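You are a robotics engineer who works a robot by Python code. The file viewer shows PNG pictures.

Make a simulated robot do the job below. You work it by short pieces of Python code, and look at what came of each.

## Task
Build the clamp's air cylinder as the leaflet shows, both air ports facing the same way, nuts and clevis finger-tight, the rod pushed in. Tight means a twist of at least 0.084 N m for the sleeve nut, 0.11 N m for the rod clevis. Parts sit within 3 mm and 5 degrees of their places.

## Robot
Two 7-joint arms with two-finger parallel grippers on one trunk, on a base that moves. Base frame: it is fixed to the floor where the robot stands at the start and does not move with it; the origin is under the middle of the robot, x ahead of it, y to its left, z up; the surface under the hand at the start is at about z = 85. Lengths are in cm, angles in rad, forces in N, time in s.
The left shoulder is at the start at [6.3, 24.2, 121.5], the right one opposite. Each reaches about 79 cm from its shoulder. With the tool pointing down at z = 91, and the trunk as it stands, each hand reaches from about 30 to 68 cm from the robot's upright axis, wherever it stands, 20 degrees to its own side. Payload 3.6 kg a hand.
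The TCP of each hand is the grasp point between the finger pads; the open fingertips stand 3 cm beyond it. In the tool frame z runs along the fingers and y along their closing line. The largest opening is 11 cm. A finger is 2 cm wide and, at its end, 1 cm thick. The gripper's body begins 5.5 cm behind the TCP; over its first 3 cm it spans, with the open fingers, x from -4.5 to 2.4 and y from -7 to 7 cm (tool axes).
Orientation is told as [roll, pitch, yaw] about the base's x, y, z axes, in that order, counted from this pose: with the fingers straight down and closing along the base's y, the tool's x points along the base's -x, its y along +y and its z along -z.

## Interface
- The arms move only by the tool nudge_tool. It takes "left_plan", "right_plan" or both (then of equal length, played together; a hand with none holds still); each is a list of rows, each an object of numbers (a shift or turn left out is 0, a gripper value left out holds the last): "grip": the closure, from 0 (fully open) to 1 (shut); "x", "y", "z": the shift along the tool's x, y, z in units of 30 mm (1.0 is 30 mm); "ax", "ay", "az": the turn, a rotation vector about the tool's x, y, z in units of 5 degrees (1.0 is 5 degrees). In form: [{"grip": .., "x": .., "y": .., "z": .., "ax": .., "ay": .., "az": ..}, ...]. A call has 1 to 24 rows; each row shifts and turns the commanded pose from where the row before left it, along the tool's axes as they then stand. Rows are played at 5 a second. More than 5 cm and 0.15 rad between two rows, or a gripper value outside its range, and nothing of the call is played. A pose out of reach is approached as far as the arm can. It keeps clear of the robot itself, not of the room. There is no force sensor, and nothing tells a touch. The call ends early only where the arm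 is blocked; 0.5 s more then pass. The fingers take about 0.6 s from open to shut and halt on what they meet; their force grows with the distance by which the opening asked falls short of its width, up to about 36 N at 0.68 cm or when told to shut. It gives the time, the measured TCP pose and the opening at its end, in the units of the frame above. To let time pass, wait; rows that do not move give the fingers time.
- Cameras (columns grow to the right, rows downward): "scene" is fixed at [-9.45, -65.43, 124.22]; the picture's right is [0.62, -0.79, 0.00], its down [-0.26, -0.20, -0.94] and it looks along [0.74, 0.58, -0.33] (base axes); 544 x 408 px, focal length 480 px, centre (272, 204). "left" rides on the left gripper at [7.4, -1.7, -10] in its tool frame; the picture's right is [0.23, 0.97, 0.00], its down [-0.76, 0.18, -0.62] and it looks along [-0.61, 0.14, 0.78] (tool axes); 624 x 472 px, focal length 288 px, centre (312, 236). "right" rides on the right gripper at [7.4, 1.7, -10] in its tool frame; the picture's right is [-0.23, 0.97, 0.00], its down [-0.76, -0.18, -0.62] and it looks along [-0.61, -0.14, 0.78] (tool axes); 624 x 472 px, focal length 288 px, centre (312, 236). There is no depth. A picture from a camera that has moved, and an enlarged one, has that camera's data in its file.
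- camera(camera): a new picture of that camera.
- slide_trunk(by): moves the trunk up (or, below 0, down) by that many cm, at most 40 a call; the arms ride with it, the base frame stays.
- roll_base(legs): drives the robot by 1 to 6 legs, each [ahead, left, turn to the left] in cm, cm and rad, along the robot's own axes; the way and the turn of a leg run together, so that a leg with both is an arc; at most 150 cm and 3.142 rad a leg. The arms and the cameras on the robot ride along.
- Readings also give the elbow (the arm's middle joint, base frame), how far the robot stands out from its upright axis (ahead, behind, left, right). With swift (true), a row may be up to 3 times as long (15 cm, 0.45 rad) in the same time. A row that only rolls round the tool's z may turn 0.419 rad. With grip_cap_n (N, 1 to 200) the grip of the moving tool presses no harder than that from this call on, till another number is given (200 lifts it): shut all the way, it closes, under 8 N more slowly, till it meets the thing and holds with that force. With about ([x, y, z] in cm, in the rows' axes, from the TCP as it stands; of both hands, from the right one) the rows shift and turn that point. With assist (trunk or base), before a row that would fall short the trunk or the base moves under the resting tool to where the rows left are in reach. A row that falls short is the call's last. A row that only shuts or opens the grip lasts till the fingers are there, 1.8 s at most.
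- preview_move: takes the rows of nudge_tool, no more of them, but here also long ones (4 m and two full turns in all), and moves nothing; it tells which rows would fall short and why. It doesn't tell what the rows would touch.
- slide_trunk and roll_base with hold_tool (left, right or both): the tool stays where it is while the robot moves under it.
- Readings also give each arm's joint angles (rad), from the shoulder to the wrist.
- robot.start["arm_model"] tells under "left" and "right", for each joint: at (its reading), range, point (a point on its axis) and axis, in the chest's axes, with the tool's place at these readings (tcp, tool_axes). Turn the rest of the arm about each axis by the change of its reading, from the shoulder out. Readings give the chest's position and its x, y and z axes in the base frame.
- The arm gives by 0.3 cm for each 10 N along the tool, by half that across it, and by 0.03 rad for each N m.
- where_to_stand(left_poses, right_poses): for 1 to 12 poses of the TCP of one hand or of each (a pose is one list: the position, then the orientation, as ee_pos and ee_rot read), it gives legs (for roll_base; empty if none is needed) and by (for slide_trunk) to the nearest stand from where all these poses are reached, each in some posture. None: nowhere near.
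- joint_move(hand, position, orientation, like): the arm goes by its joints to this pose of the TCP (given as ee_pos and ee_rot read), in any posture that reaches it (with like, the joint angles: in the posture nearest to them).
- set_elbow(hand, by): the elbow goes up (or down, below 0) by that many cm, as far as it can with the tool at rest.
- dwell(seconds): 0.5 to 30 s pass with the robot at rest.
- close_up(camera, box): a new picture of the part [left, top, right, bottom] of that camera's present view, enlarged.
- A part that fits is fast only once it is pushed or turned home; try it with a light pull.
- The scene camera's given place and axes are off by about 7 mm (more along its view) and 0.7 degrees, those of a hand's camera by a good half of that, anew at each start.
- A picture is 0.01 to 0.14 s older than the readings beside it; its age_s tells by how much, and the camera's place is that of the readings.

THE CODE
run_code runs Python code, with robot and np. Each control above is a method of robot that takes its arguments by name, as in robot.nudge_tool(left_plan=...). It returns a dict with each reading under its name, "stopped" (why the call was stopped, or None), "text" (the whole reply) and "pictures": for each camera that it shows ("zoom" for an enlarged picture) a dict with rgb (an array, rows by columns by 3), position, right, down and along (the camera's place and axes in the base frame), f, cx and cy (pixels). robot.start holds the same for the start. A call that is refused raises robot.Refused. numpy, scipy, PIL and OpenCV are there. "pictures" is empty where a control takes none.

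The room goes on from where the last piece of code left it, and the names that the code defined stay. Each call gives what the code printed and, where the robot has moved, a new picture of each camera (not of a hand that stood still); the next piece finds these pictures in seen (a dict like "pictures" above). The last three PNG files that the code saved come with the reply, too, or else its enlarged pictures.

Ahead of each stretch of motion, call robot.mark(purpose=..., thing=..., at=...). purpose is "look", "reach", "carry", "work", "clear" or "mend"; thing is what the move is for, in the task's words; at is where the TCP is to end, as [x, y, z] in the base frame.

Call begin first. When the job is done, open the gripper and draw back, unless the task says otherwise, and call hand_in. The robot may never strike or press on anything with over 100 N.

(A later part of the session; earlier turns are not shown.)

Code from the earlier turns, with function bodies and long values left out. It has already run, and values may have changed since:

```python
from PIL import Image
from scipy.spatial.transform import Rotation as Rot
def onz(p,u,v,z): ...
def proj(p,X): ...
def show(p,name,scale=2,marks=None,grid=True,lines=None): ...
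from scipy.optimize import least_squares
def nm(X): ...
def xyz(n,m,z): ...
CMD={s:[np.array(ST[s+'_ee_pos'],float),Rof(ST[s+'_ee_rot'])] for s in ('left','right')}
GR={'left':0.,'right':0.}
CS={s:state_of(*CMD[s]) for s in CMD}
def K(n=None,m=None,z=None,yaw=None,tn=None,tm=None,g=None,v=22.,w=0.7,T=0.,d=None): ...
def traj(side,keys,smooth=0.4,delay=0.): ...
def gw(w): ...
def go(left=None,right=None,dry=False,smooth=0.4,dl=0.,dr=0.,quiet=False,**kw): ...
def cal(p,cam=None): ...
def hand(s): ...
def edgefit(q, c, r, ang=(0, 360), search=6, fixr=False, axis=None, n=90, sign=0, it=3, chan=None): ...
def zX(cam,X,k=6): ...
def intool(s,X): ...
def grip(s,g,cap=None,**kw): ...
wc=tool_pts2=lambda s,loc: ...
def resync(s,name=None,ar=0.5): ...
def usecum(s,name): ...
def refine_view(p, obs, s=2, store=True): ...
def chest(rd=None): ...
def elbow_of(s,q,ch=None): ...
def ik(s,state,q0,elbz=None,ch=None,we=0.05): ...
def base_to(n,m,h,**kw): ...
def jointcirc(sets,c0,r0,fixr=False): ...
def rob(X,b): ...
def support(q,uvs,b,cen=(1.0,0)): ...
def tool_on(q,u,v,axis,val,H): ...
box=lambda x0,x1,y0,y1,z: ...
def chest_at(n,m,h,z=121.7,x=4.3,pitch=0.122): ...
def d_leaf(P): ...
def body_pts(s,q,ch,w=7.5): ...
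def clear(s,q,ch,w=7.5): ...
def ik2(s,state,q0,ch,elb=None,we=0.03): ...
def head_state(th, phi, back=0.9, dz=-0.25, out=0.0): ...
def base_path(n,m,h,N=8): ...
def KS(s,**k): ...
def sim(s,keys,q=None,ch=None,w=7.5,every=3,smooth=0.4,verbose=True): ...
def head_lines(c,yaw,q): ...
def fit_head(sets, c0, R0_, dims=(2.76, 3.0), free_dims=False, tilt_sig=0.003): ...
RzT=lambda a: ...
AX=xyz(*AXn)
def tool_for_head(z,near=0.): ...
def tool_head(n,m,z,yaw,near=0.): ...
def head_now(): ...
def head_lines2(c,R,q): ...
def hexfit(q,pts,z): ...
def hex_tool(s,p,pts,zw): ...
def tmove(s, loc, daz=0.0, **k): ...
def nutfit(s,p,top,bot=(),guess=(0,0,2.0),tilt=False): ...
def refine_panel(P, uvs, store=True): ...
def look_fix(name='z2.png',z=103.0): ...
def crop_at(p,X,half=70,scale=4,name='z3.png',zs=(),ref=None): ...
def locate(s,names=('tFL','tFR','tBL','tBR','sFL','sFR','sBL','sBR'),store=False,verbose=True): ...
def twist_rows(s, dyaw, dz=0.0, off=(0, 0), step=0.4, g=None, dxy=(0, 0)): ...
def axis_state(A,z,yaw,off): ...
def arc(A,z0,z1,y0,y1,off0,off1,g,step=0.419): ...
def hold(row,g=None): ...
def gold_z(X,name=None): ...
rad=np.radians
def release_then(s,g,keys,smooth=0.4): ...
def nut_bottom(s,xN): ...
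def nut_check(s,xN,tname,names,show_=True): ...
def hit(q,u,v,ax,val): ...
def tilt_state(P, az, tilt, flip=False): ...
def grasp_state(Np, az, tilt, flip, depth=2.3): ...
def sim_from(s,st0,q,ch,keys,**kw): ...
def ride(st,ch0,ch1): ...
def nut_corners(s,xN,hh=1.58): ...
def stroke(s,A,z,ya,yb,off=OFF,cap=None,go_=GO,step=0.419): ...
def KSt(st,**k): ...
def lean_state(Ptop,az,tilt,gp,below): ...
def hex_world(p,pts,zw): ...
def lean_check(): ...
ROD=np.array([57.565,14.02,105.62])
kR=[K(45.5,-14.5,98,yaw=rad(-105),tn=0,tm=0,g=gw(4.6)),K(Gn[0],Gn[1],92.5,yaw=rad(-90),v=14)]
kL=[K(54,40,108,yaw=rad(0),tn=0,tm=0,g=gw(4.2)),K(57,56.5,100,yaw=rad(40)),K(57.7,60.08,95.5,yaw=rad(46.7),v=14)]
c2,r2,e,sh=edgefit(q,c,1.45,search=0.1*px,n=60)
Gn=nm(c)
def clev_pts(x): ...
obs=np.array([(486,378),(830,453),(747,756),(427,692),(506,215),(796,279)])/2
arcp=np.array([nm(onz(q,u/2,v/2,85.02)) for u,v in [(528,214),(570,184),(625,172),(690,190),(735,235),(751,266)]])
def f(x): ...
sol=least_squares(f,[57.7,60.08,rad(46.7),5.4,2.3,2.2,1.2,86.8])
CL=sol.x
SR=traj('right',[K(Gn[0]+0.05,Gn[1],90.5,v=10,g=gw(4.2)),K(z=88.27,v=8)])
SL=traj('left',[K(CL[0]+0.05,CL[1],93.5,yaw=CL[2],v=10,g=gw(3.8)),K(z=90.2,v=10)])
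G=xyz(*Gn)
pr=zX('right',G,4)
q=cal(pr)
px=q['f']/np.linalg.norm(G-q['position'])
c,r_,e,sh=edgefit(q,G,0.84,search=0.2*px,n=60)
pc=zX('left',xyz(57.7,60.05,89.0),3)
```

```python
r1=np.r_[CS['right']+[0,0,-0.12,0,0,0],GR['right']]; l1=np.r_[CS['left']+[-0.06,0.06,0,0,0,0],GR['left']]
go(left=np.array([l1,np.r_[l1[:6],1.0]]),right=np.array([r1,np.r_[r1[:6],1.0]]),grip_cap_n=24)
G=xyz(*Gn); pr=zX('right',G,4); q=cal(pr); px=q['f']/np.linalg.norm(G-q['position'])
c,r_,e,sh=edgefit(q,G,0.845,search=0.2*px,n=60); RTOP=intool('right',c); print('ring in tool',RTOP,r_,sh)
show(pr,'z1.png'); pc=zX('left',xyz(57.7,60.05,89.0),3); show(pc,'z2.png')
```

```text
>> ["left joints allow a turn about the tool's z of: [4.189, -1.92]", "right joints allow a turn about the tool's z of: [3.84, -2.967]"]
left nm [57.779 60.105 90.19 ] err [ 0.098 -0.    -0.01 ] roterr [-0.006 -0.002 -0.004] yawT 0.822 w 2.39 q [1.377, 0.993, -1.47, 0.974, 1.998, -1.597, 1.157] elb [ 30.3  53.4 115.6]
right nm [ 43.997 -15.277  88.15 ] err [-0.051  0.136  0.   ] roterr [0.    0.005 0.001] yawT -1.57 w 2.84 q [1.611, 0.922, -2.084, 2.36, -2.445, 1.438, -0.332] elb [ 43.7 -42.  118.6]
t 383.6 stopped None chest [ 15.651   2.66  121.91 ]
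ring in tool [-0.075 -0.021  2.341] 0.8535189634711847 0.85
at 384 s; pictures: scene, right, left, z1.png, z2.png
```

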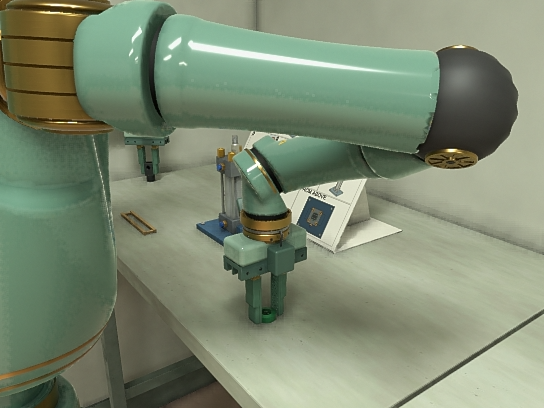

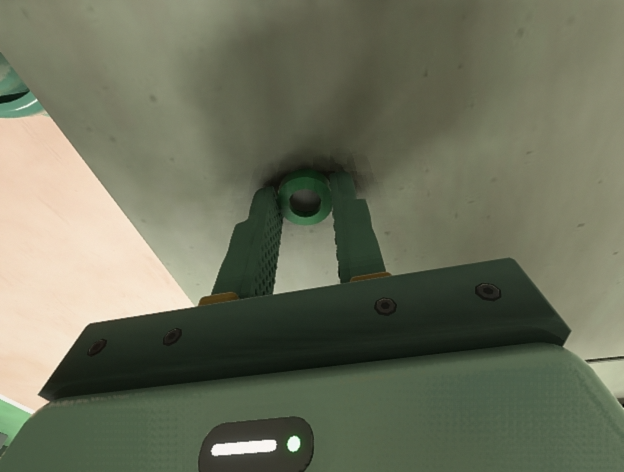

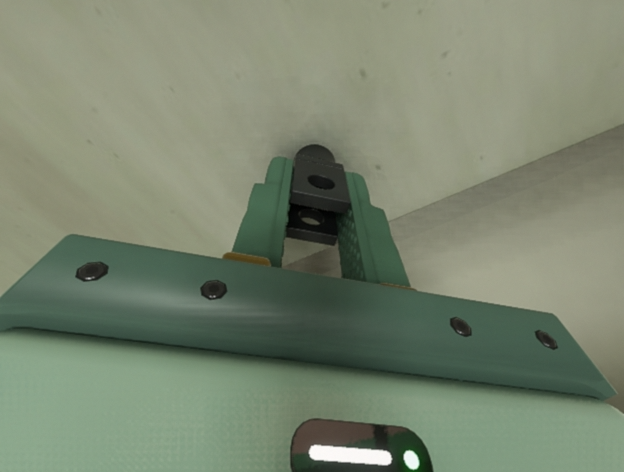

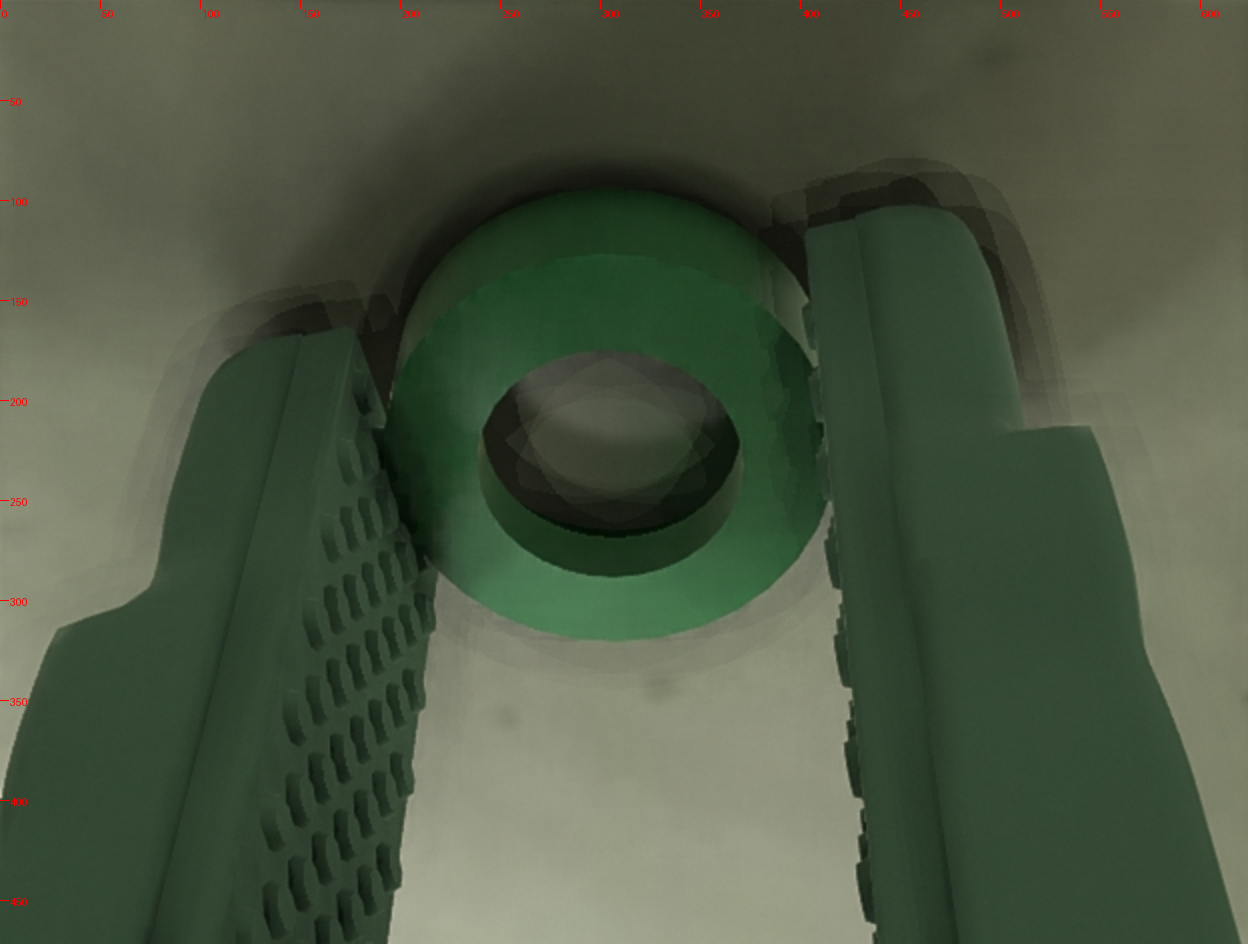

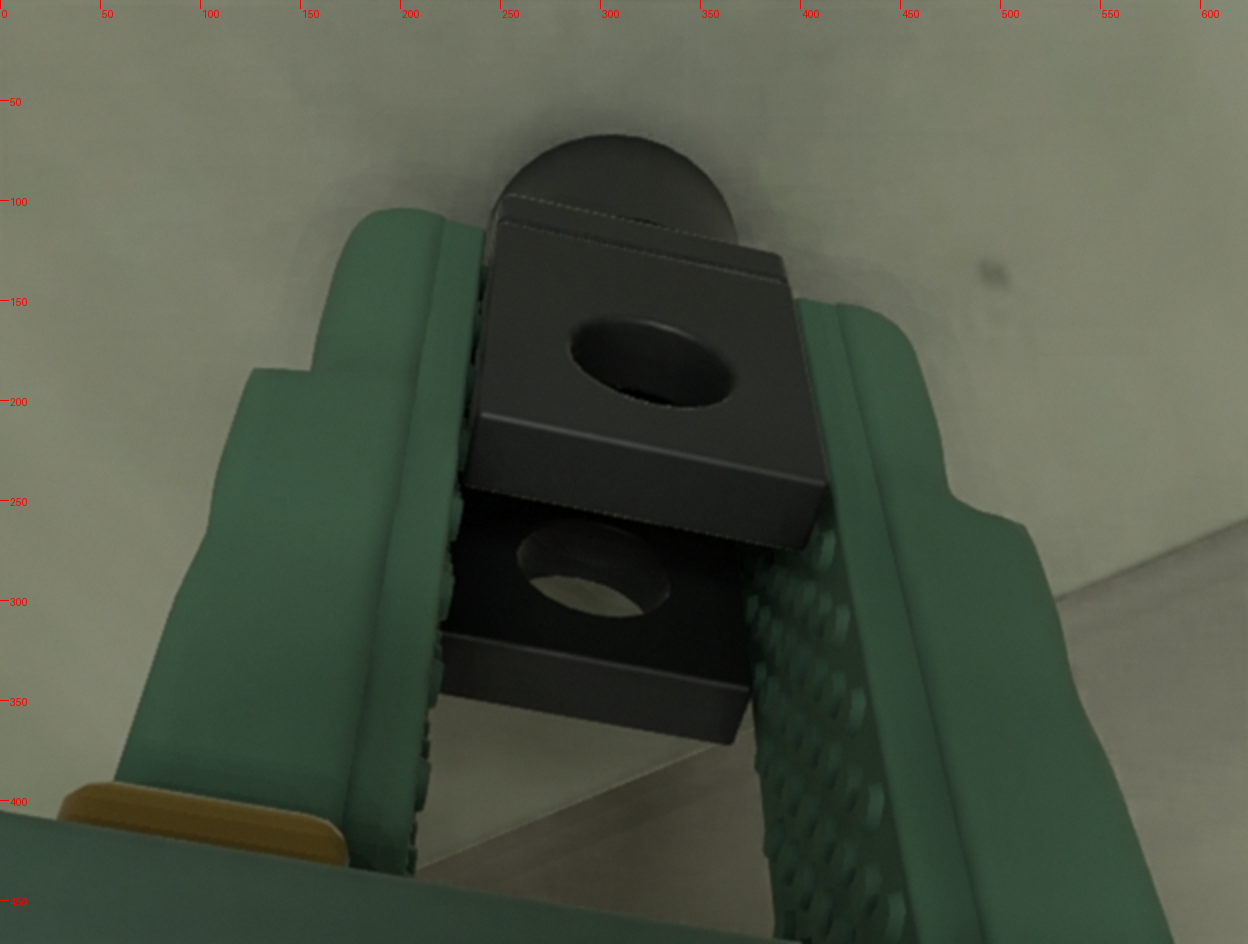

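```python
pc0=pc; H0=hand('left')
RTOP=np.array([-0.04,-0.01,2.28])
h=axis_state(ROD,109.35,rad(-90),RTOP[:2])
kR=[K(z=92,v=14),K(50,-4,107,v=24),K(56.5,10.5,111,v=22),K(h[0],h[1],110.6,v=12),K(z=109.35,v=6)]
kL=[K(z=93.5,v=14),K(56.5,48,106,yaw=rad(38)),K(56.5,40,111,yaw=rad(30))]
robot.mark(purpose='carry',thing='green wiper ring',at=list(xyz(h[0],h[1],104.45)))
sim('right',kR+[K(z=104.3)],w=2.9,every=5)
go(left=kL,right=kR)
NMS=('nFL','nBR','nBL','nFR','sFL','sFR','sBL','sBR')
locate('right',names=NMS)
T=wc('right',RTOP); pr=zX('right',T,4); q=cal(pr); px=q['f']/np.linalg.norm(T-q['position'])
c,r_,e,sh=edgefit(q,T,0.847,search=0.12*px,n=60); print('ring',intool('right',c),r_,sh,nm(c)-ROD,'hand-cmd',nm(hand('right')[0]-CMD['right'][0]))
cr=lambda q,c,r:[proj(q,c+r*np.array([np.cos(a),np.sin(a),0])) for a in np.linspace(0,2*np.pi,40)]
show(pr,'z1.png',lines=[cr(q,c,r_),cr(q,xyz(*ROD),0.5)])
p2=zX('scene',np.r_[AX[:2],104],6); qs=cal(p2); show(p2,'z2.png',lines=[cr(qs,c,1.45),cr(qs,c-[0,0,0.9],1.45),cr(qs,xyz(*ROD),0.5)])
```

```text
[ 44.  -15.4  88.9] 0.0 [ 1.63  0.93 -2.08  2.37 -2.44  1.45 -0.34] [ 43.4 -42.1 119. ] {'leaf': (20.3, 'body'), 'back': (50.6, 'body'), 'side': (74.2, 'cam')}
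[ 49.3  -5.3 105. ] 0.0 [ 1.93  0.63 -1.75  2.18 -1.96  1.72 -0.46] [ 48.3 -34.  127.6] {'leaf': (21.1, 'fing'), 'back': (45.4, 'body'), 'side': (64.1, 'cam')}
[ 57.   12.2 110.8] 0.0 [ 1.99  0.04 -1.7   1.37 -1.83  1.83 -0.72] [ 50.  -15.9 130.5] {'leaf': (17.7, 'fing'), 'back': (37.7, 'body'), 'side': (46.6, 'cam')}
[ 57.6  14.1 104.3] 0.0 [ 1.86 -0.03 -1.75  1.31 -1.89  1.73 -0.68] [ 50.5 -13.8 126.5] {'leaf': (13.8, 'fing'), 'back': (37.1, 'body'), 'side': (44.7, 'cam')}
worst {'leaf': (13.8, 'fing'), 'back': (37.1, 'body'), 'side': (44.7, 'cam'), 'table': (9.2, 'body'), 'ftab': (0.9, 'fing')}
>> ["left joints allow a turn about the tool's z of: [5.411, -1.571]", "right joints allow a turn about the tool's z of: [4.189, -2.269]"]
left nm [ 56.785  39.831 111.18 ] err [ 0.285 -0.169  0.18 ] roterr [ 0.002 -0.003  0.001] yawT 0.525 w 2.39 q [1.885, 0.976, -1.564, 1.665, 2.436, -2.145, 1.85] elb [ 31.1  52.9 125.4]
right nm [ 57.617  14.394 109.34 ] err [ 0.042  0.334 -0.01 ] roterr [ 0.001 -0.002  0.002] yawT -1.569 w 2.84 q [1.974, -0.044, -1.735, 1.267, -1.813, 1.799, -0.742] elb [ 49.7 -13.5 129.9]
t 386.7 stopped None chest [ 15.701   2.633 121.85 ]
located on ['nBL', 'sBL', 'sBR'] corr [ 0.032 -0.067  0.028] max res 0.0072
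ring [-0.041 -0.009  2.28 ] 0.8478454207986595 0.8833333333333333 [0.021 0.252 1.506] hand-cmd [0.016 0.248 0.057]
at 387 s; pictures: scene, right, left, z1.png, z2.png
```

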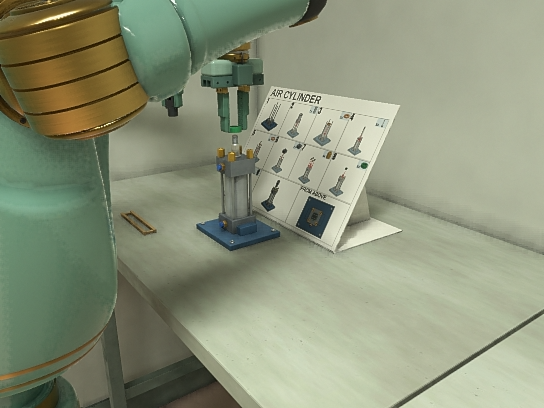

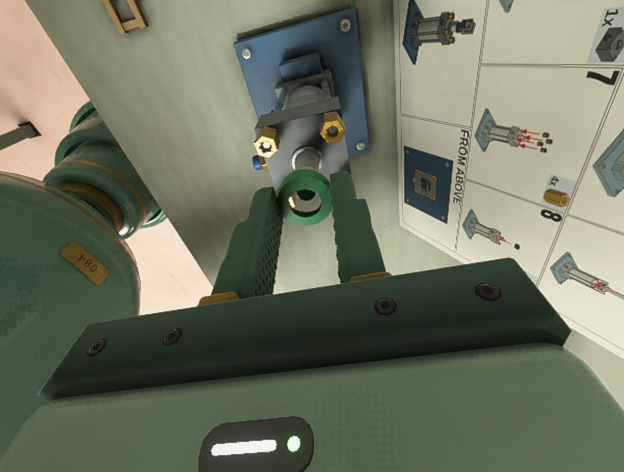

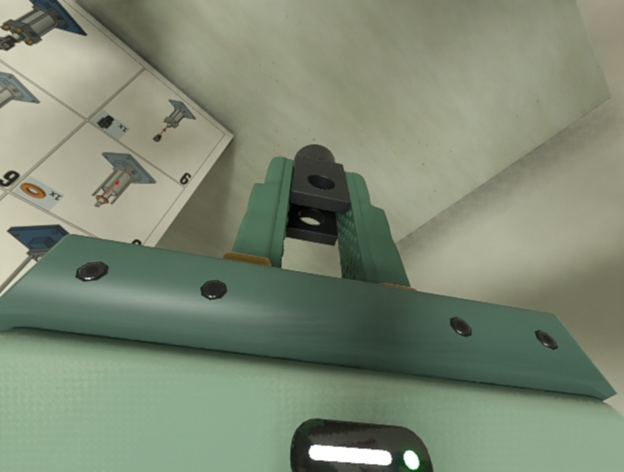

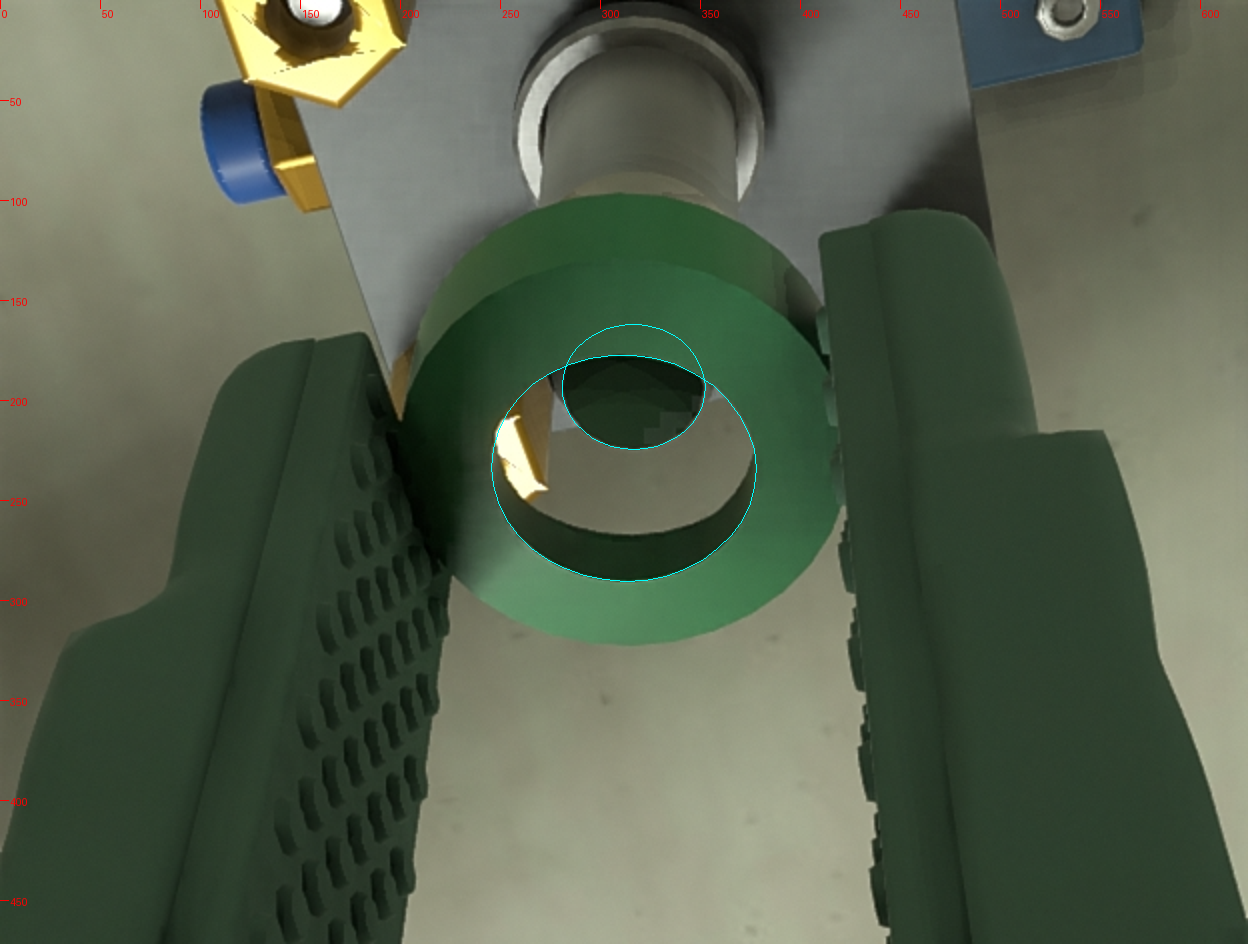

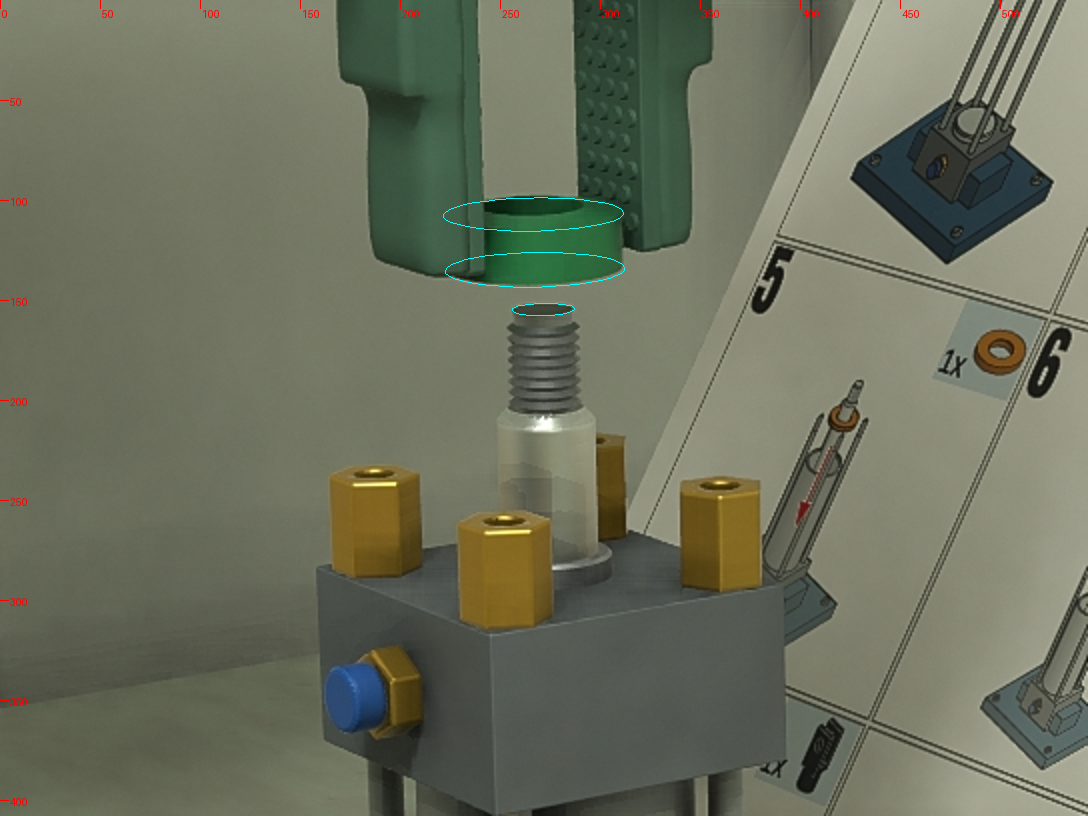

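```python
go(right=[K(d=[0,-0.13,-0.5],T=0.3),K(z=107.1,v=5)],smooth=0.2)
def ring_check():
    locate('right',names=NMS)
    T=wc('right',RTOP); pr=zX('right',T,4); q=cal(pr)
    print('ring top',nm(T),'off rod',(nm(T)-ROD)[:2],'hand-cmd',nm(hand('right')[0]-CMD['right'][0]))
    show(pr,'z1.png',lines=[cr(q,T,0.847),cr(q,xyz(*ROD),0.5)])
    p2=zX('scene',np.r_[AX[:2],103],6); qs=cal(p2); show(p2,'z2.png',lines=[cr(qs,T,1.45),cr(qs,xyz(*ROD),0.5)])
ring_check()
```

```text
>> ["right joints allow a turn about the tool's z of: [4.014, -2.269]"]
right nm [ 57.755  14.069 107.05 ] err [ 0.18   0.139 -0.05 ] roterr [ 0.001 -0.002  0.002] yawT -1.569 w 2.84 q [1.932, -0.031, -1.751, 1.297, -1.833, 1.756, -0.705] elb [ 50.1 -14.1 128.5]
t 388.1 stopped None chest [ 15.694   2.62  121.85 ]
located on ['nBL', 'sBL', 'sBR'] corr [-0.092 -0.035 -0.013] max res 0.012
ring top [ 57.577  13.993 104.846] off rod [ 0.012 -0.027] hand-cmd [0.008 0.097 0.026]
at 388 s; pictures: scene, right, z1.png, z2.png
```

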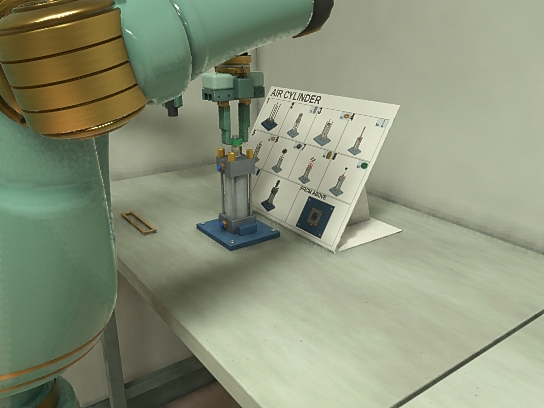

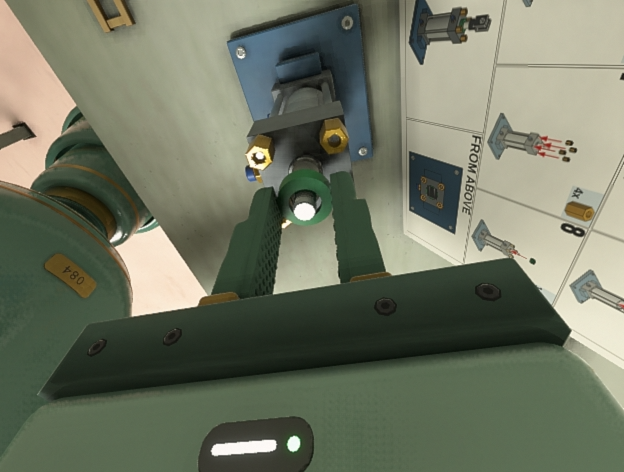

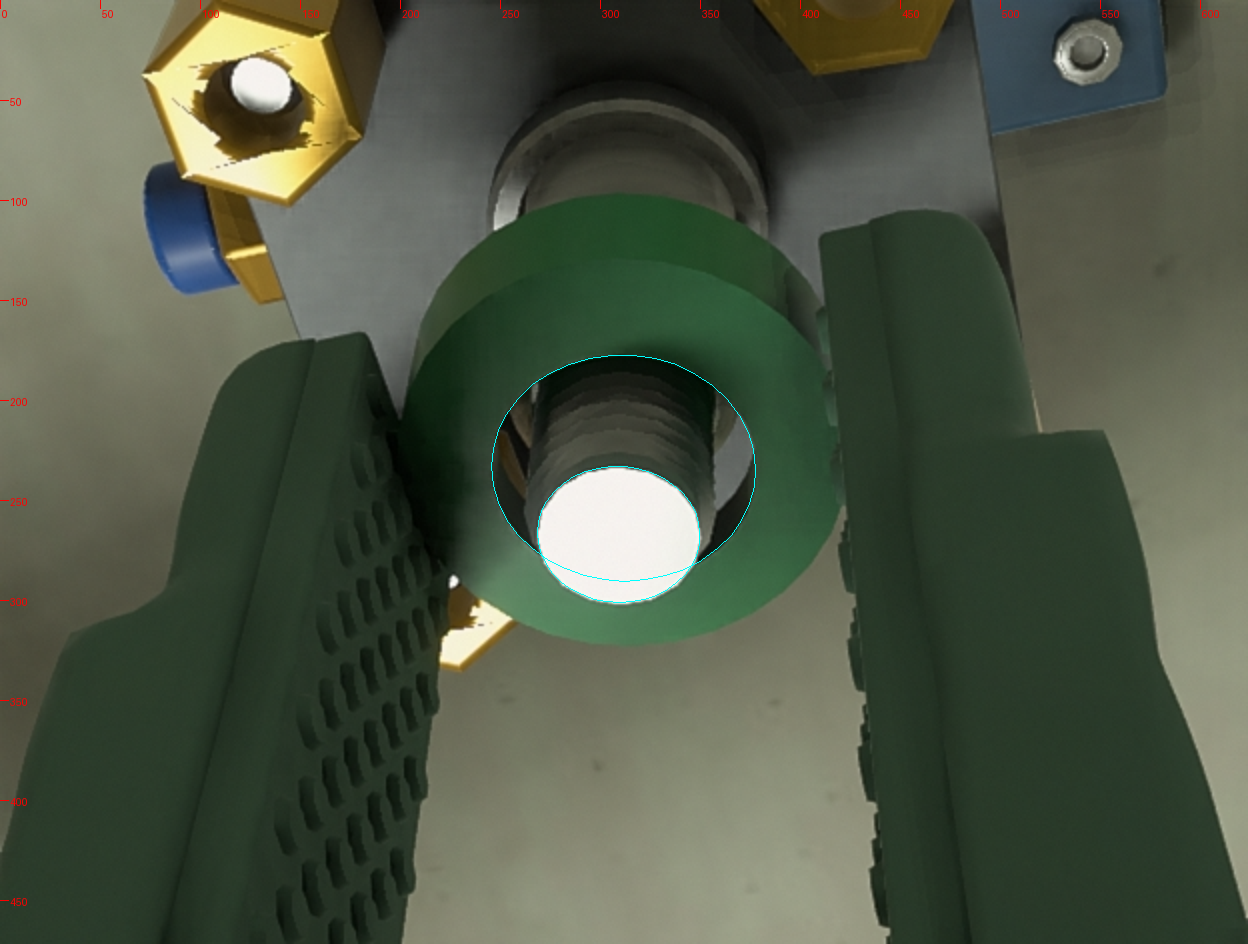

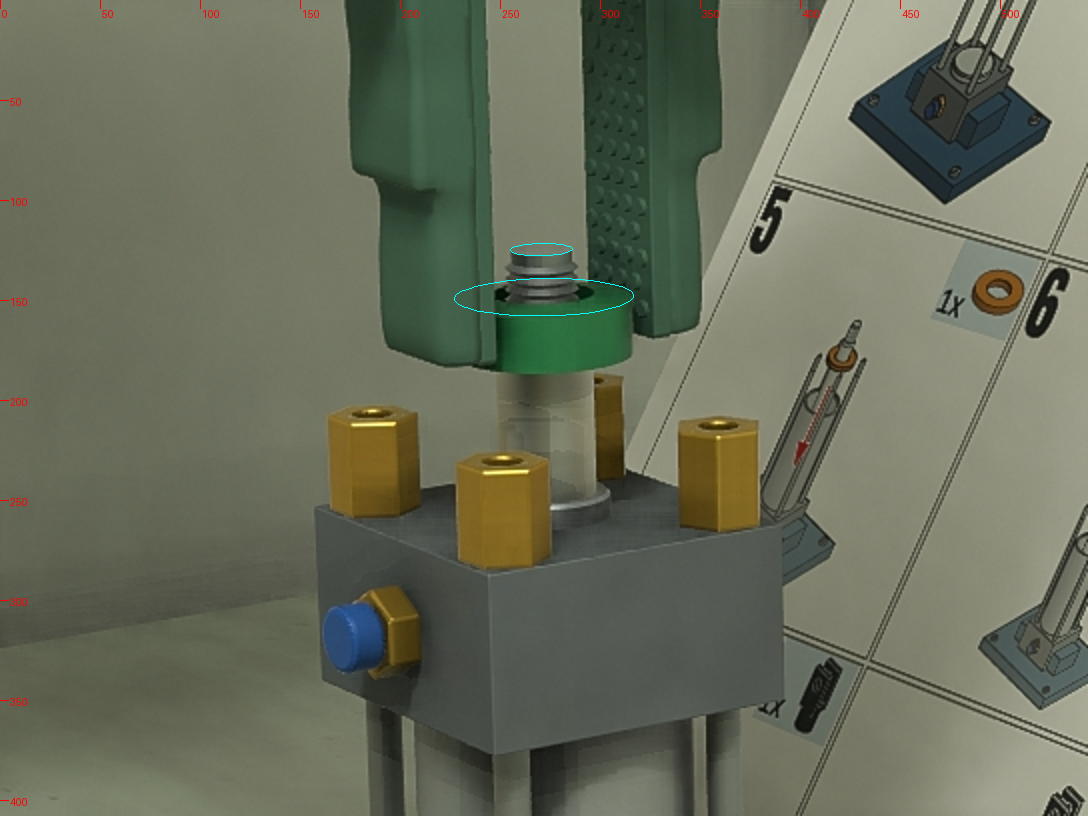

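```python
go(right=[K(d=[-0.01,0.05,-0.4],T=0.2),K(z=105.0,v=4),K(z=104.40,v=1.5)],smooth=0.2); ring_check()
```

```text
>> ["right joints allow a turn about the tool's z of: [4.014, -2.269]"]
right nm [ 57.582  14.091 104.39 ] err [ 0.017  0.111 -0.01 ] roterr [ 0.    -0.002 -0.   ] yawT -1.571 w 2.84 q [1.883, -0.037, -1.772, 1.3, -1.854, 1.714, -0.675] elb [ 50.2 -13.7 127. ]
t 389.8 stopped None chest [ 15.687   2.608 121.85 ]
located on ['nBL', 'sBL', 'sBR'] corr [-0.029 -0.001 -0.022] max res 0.0072
ring top [ 57.552  14.078 102.168] off rod [-0.013  0.058] hand-cmd [-0.006  0.136  0.048]
at 390 s; pictures: scene, right, z1.png, z2.png
```

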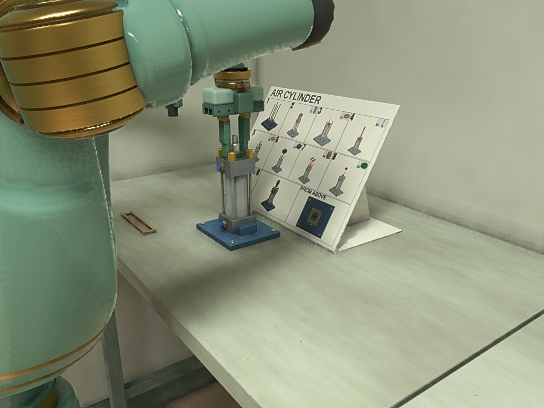

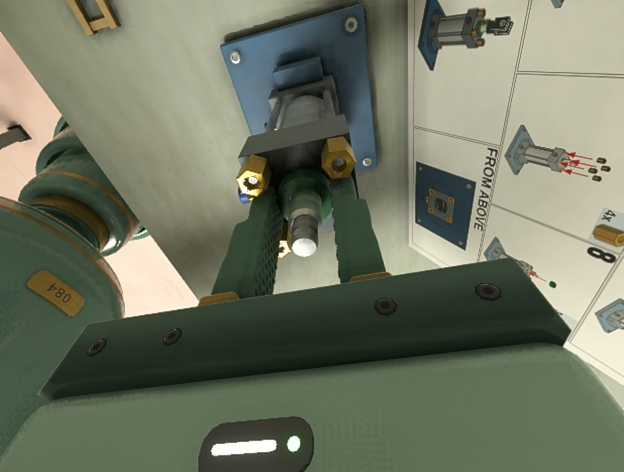

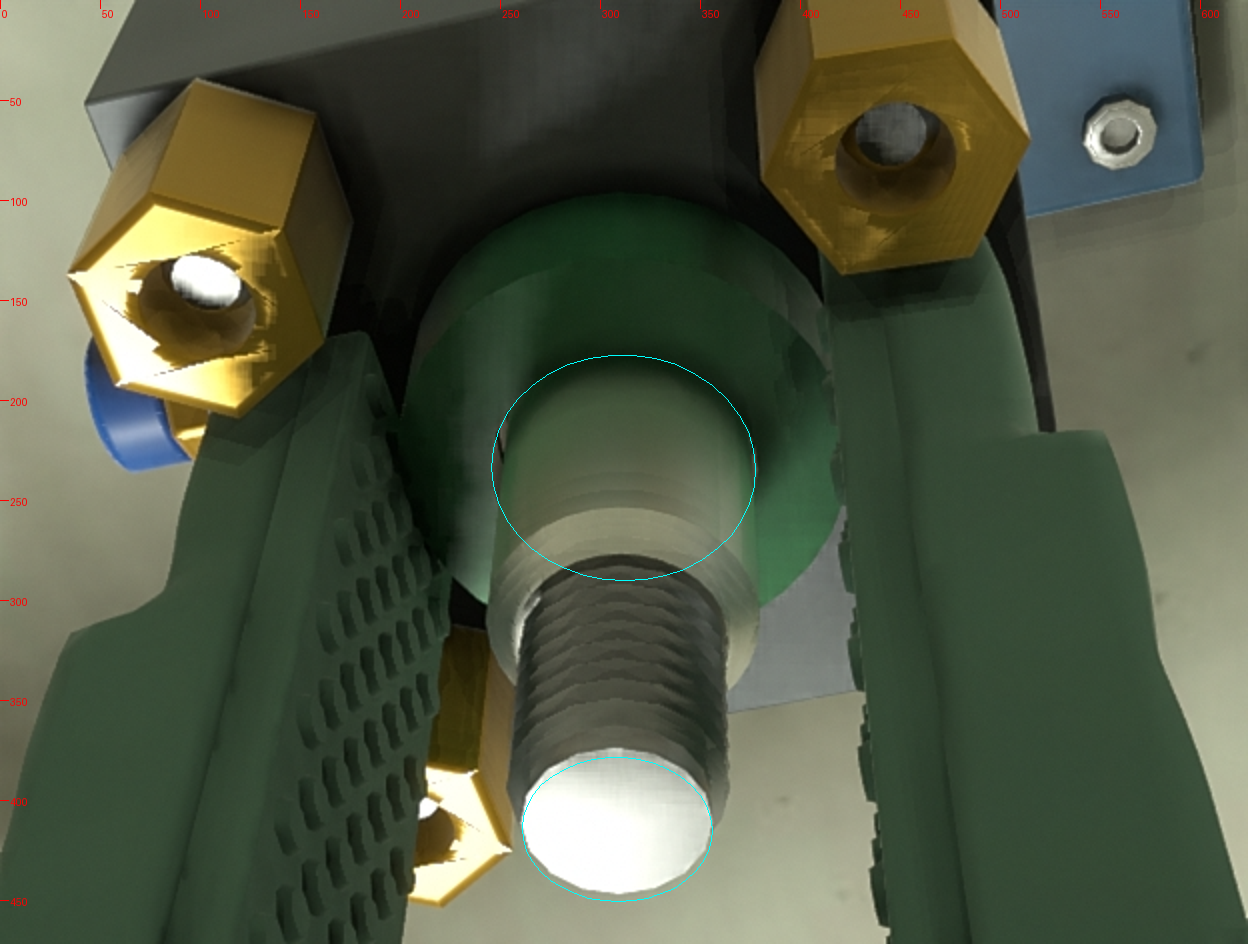

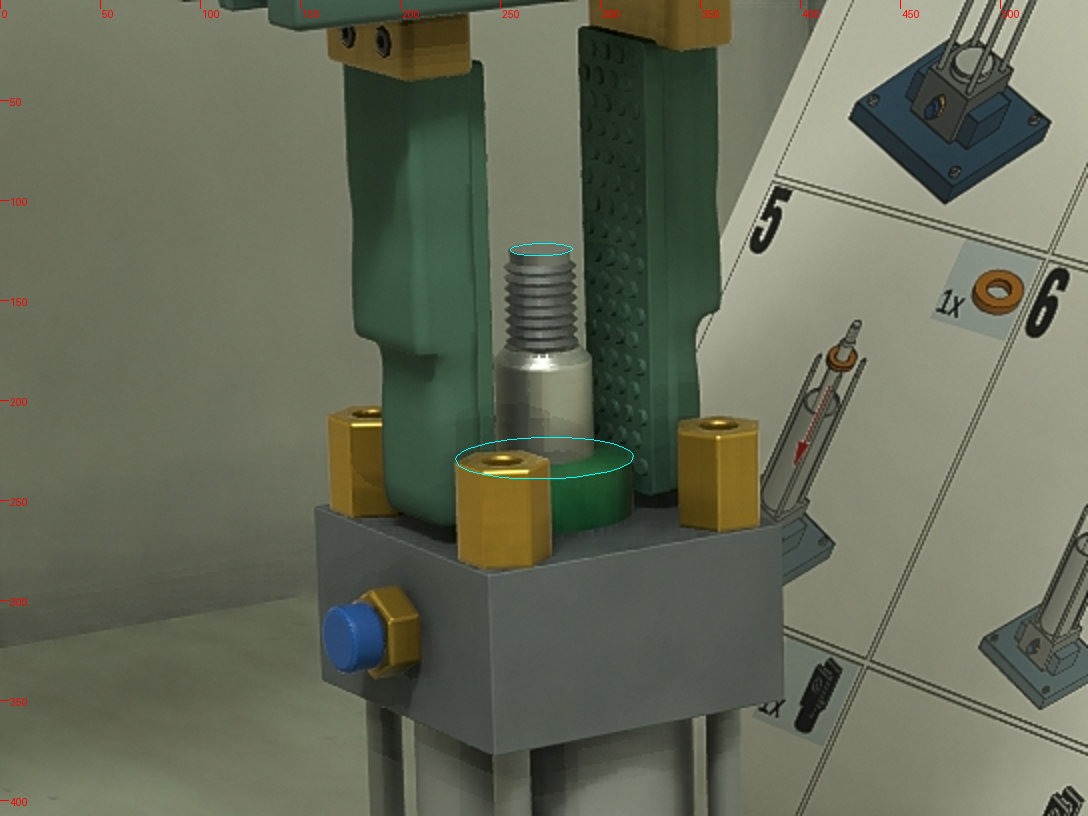

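```python
robot.mark(purpose='work',thing='green wiper ring',at=list(xyz(57.56,14.0,104.4)))
def ring_snap(name):
    p2=zX('scene',np.r_[AX[:2],103],6); g=crop_at(p2,np.r_[AX[:2],102.3],half=80,scale=4,name=name); return Image.open(name).copy()
i0=ring_snap('z3.png')
go(right=[K(d=[0,-0.03,-0.55],v=1.5)],smooth=0.2); locate('right',names=NMS); print('ring top',nm(wc('right',RTOP)),'hand-cmd',nm(hand('right')[0]-CMD['right'][0])); i1=ring_snap('z3.png')
go(right=[K(z=104.62,v=2)],smooth=0.2); locate('right',names=NMS); print('ring top',nm(wc('right',RTOP)),'hand-cmd',nm(hand('right')[0]-CMD['right'][0])); i2=ring_snap('z3.png')
W=Image.new('RGB',(1920,640)); [W.paste(im,(640*i,0)) for i,im in enumerate((i0,i1,i2))]; W.save('z3.png')
T=wc('right',RTOP); pr=zX('right',T,4); show(pr,'z1.png',lines=[cr(cal(pr),T,0.847),cr(cal(pr),T,1.45)])
```

```text
>> ["right joints allow a turn about the tool's z of: [4.014, -2.269]"]
right nm [ 57.666  14.053 104.43 ] err [0.101 0.103 0.58 ] roterr [ 0.003 -0.005  0.002] yawT -1.569 w 2.84 q [1.881, -0.031, -1.77, 1.307, -1.855, 1.709, -0.672] elb [ 50.4 -13.7 127. ]
t 390.6 stopped None chest [ 15.641   2.552 121.8  ]
located on ['nBL', 'sBL', 'sBR'] corr [-0.106 -0.005 -0.062] max res 0.0108
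ring top [ 57.536  14.018 102.177] hand-cmd [-0.026  0.098  0.607]
>> ["right joints allow a turn about the tool's z of: [4.014, -2.269]"]
right nm [ 57.676  14.056 104.43 ] err [ 0.111  0.106 -0.19 ] roterr [ 0.001 -0.002  0.002] yawT -1.569 w 2.84 q [1.885, -0.03, -1.77, 1.311, -1.854, 1.71, -0.672] elb [ 50.  -13.7 127. ]
t 391.3 stopped None chest [ 15.611   2.585 121.79 ]
located on ['nBL', 'sBL', 'sBR'] corr [-0.105 -0.    -0.054] max res 0.0144
ring top [ 57.541  14.023 102.185] hand-cmd [-0.018  0.107 -0.155]
at 391 s; pictures: scene, z3.png, z1.png
```

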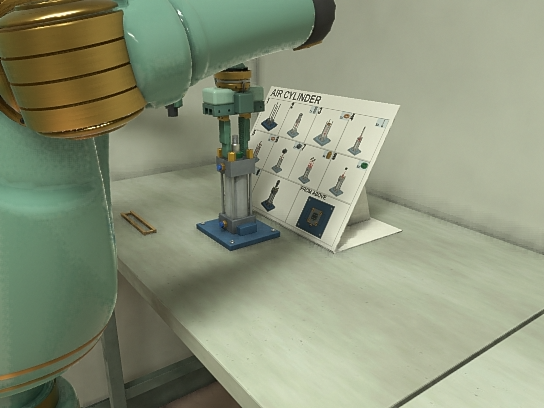

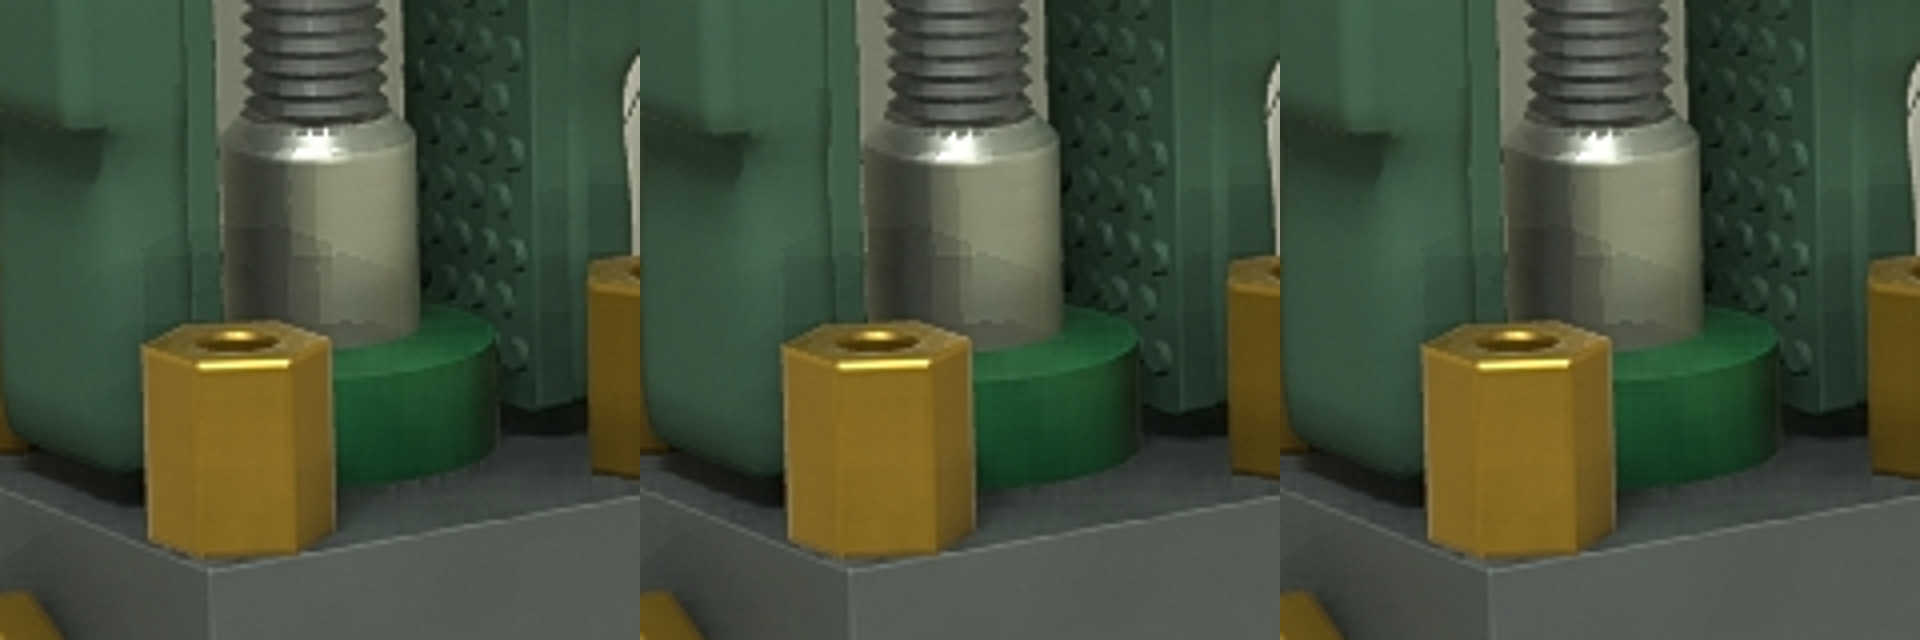

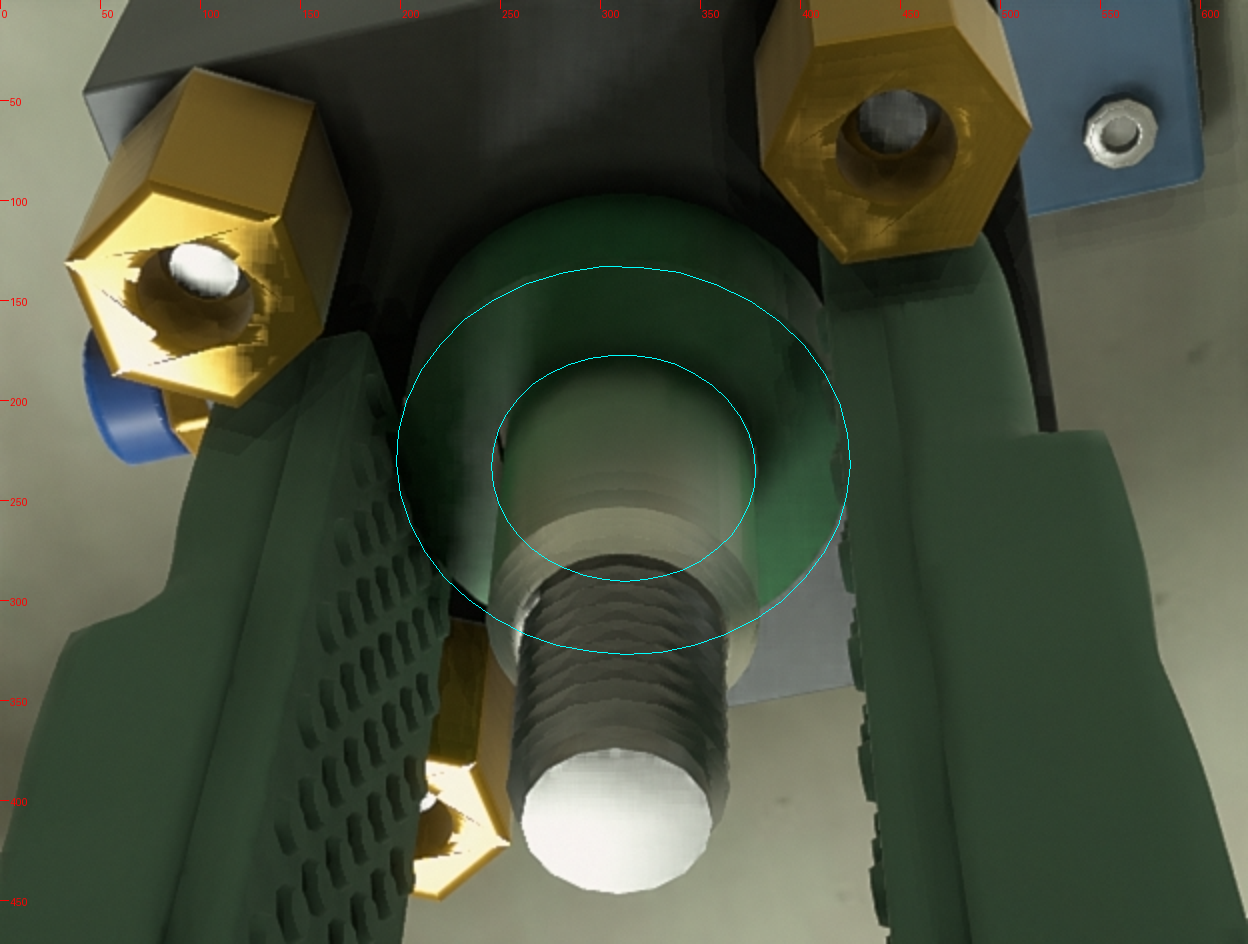

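```python
pc=zX('left',wc('left',[0,0,1.2]),3); q=cal(pc); Pq,Rq=hand('left')
def clev_tool(x):
    # x: top centre (tool), turn about z, tilts; returns corner points and the barrel's bottom circle in the tool frame
    Rn=Rot.from_rotvec([x[4],x[5],0]).as_matrix()@Rot.from_euler('z',x[3]).as_matrix(); a,b,H=CL[4]/2,CL[5]/2,CL[3]
    P=np.array([(a,-b,0),(a,b,0),(-a,b,0),(a,-b,H-1.88),(a,b,H-1.88)]); t=np.linspace(-1.4,1.4,300)
    return x[:3]+P@Rn.T, x[:3]+np.c_[1.183*np.cos(t),1.183*np.sin(t),H+0*t]@Rn.T, x[:3]+Rn@[0,0,H]
q0_=cal(pc0); P0,R0=H0
obs=np.array([(480,410),(828,483),(733,746),(505,192),(782,254)])/2; arcs=np.array([(497,203),(545,153),(612,134),(680,152),(730,210)])/2
def f(x):
    C,Ar,_=clev_tool(x); U=proj(q0_,P0+C@R0.T); V=proj(q0_,P0+Ar@R0.T)
    return np.r_[(U-obs).ravel(),[np.linalg.norm(V-a,axis=1).min()*0.7 for a in arcs],x[4:]/0.01,(x[2]-(P0[2]-90.44))/0.08]
sol=least_squares(f,[0,0,-0.2,0,0,0],x_scale=[.1]*3+[.01]*3); XC=sol.x; CB=clev_tool(XC)[2]; print(XC,CB,sol.fun.round(1))
C,Ar,_=clev_tool(XC); show(pc,'z1.png',marks=proj(q,Pq+C@Rq.T),lines=[proj(q,Pq+Ar@Rq.T)])
```

```text
[-0.058 -0.    -0.143  0.     0.    -0.002] [-0.068 -0.002  5.28 ] [-0.6  0.3  0.8 -0.3 -0.4 -0.3 -0.9 -0.   1.6  0.5  0.   0.4  0.1  0.2  0.3  0.  -0.2  1.4]
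at 391 s; pictures: z1.png
```

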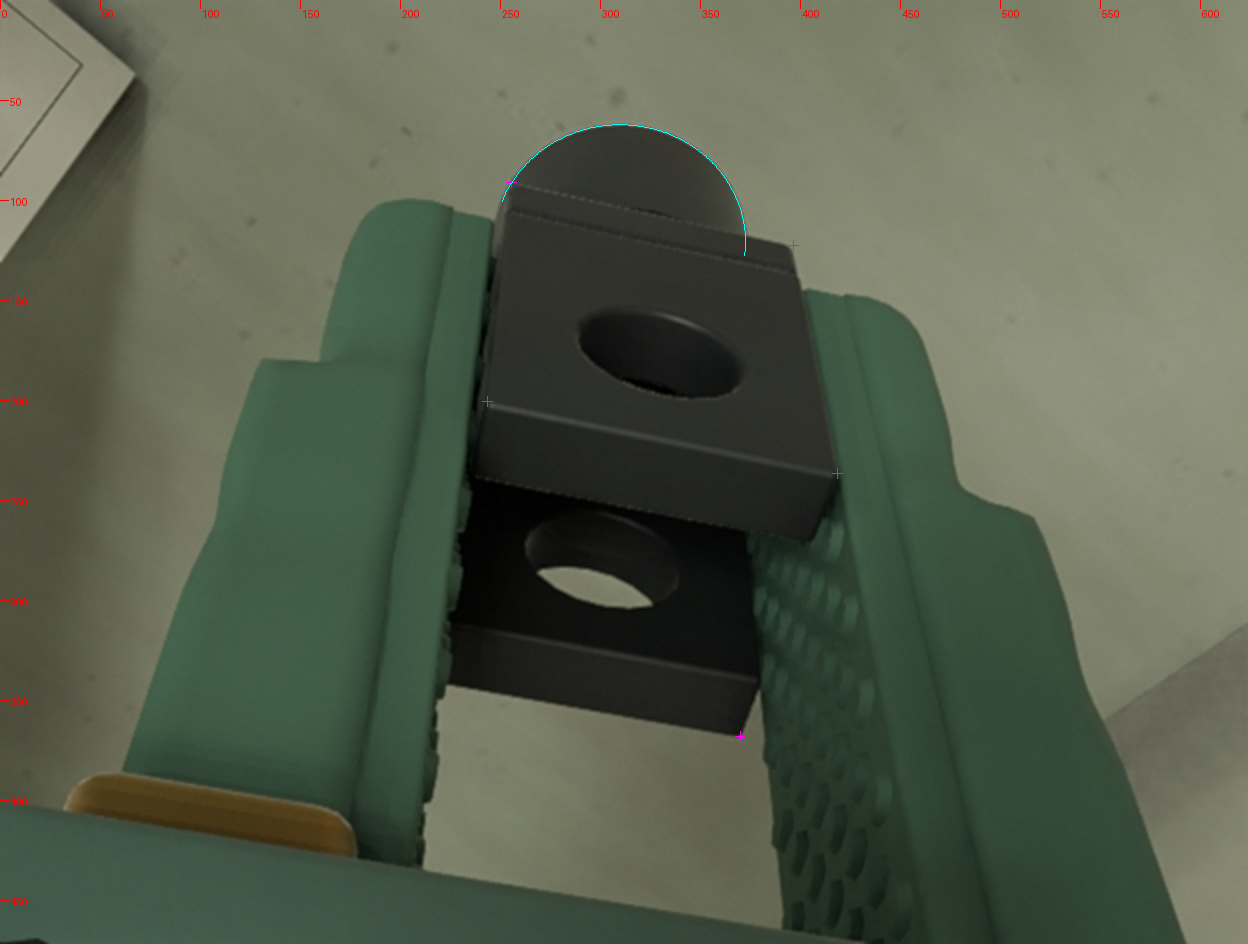

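```python
yC=rad(30); h=axis_state(ROD[:2]+[0.02,0.1],111.5,yC,CB[:2])
SR=release_then('right',gw(3.7),[K(z=110.3,v=14),K(53,-11,114,g=gw(5))])
SL=traj('left',[K(57.3,22,112.6),K(h[0],h[1],112.4,v=14),K(z=111.5,v=5)],0.4,1.0)
N=max(len(SR),len(SL)); print([round(SL[min(i,len(SL)-1),1]-SR[min(i,len(SR)-1),1]) for i in range(N)])
robot.mark(purpose='carry',thing='rod clevis',at=list(xyz(h[0],h[1],109.9)))
go(left=SL,right=SR)
def clev_check():
    locate('left',names=NMS); B=wc('left',CB); print('clevis bottom',nm(B),'off rod',nm(B)-ROD,'hand-cmd',nm(hand('left')[0]-CMD['left'][0]))
    p=zX('left',B,3); q=cal(p); show(p,'z1.png',lines=[cr(q,B,1.183),cr(q,xyz(*ROD),0.5),cr(q,xyz(ROD[0],ROD[1],102.17),1.45),cr(q,xyz(ROD[0],ROD[1],103.7),0.8)])
    p2=zX('scene',np.r_[AX[:2],105],6); qs=cal(p2); show(p2,'z2.png',lines=[cr(qs,B,1.183),cr(qs,xyz(*ROD),0.5)])
clev_check()
```

```text
[26, 26, 26, 27, 30, 33, 34, 34, 34, 33, 31, 28, 26, 25, 25]
>> ["left joints allow a turn about the tool's z of: [5.934, -1.396]", "right joints allow a turn about the tool's z of: [4.363, -2.094]"]
left nm [ 57.697  13.948 111.58 ] err [ 0.172 -0.14   0.08 ] roterr [ 0.002 -0.003  0.001] yawT 0.525 w 2.39 q [1.965, 0.37, -1.632, 1.621, 2.457, -1.95, 2.29] elb [ 42.6  38.6 129.4]
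right nm [ 52.901 -10.909 114.11 ] err [-0.099  0.091  0.11 ] roterr [-0.004  0.     0.003] yawT -1.568 w 5.0 q [2.197, 0.778, -1.766, 2.059, -1.789, 1.888, -0.82] elb [ 44.4 -38.4 132.6]
t 395.8 stopped None chest [ 15.774   2.561 121.62 ]
located on ['nFL', 'nBR', 'nFR', 'sFL', 'sBR'] corr [-0.039  0.022  0.034] max res 0.009600000000000001
clevis bottom [ 57.688  13.988 106.364] off rod [ 0.123 -0.032  0.744] hand-cmd [ 0.1   -0.145  0.144]
at 396 s; pictures: scene, right, left, z1.png, z2.png
```

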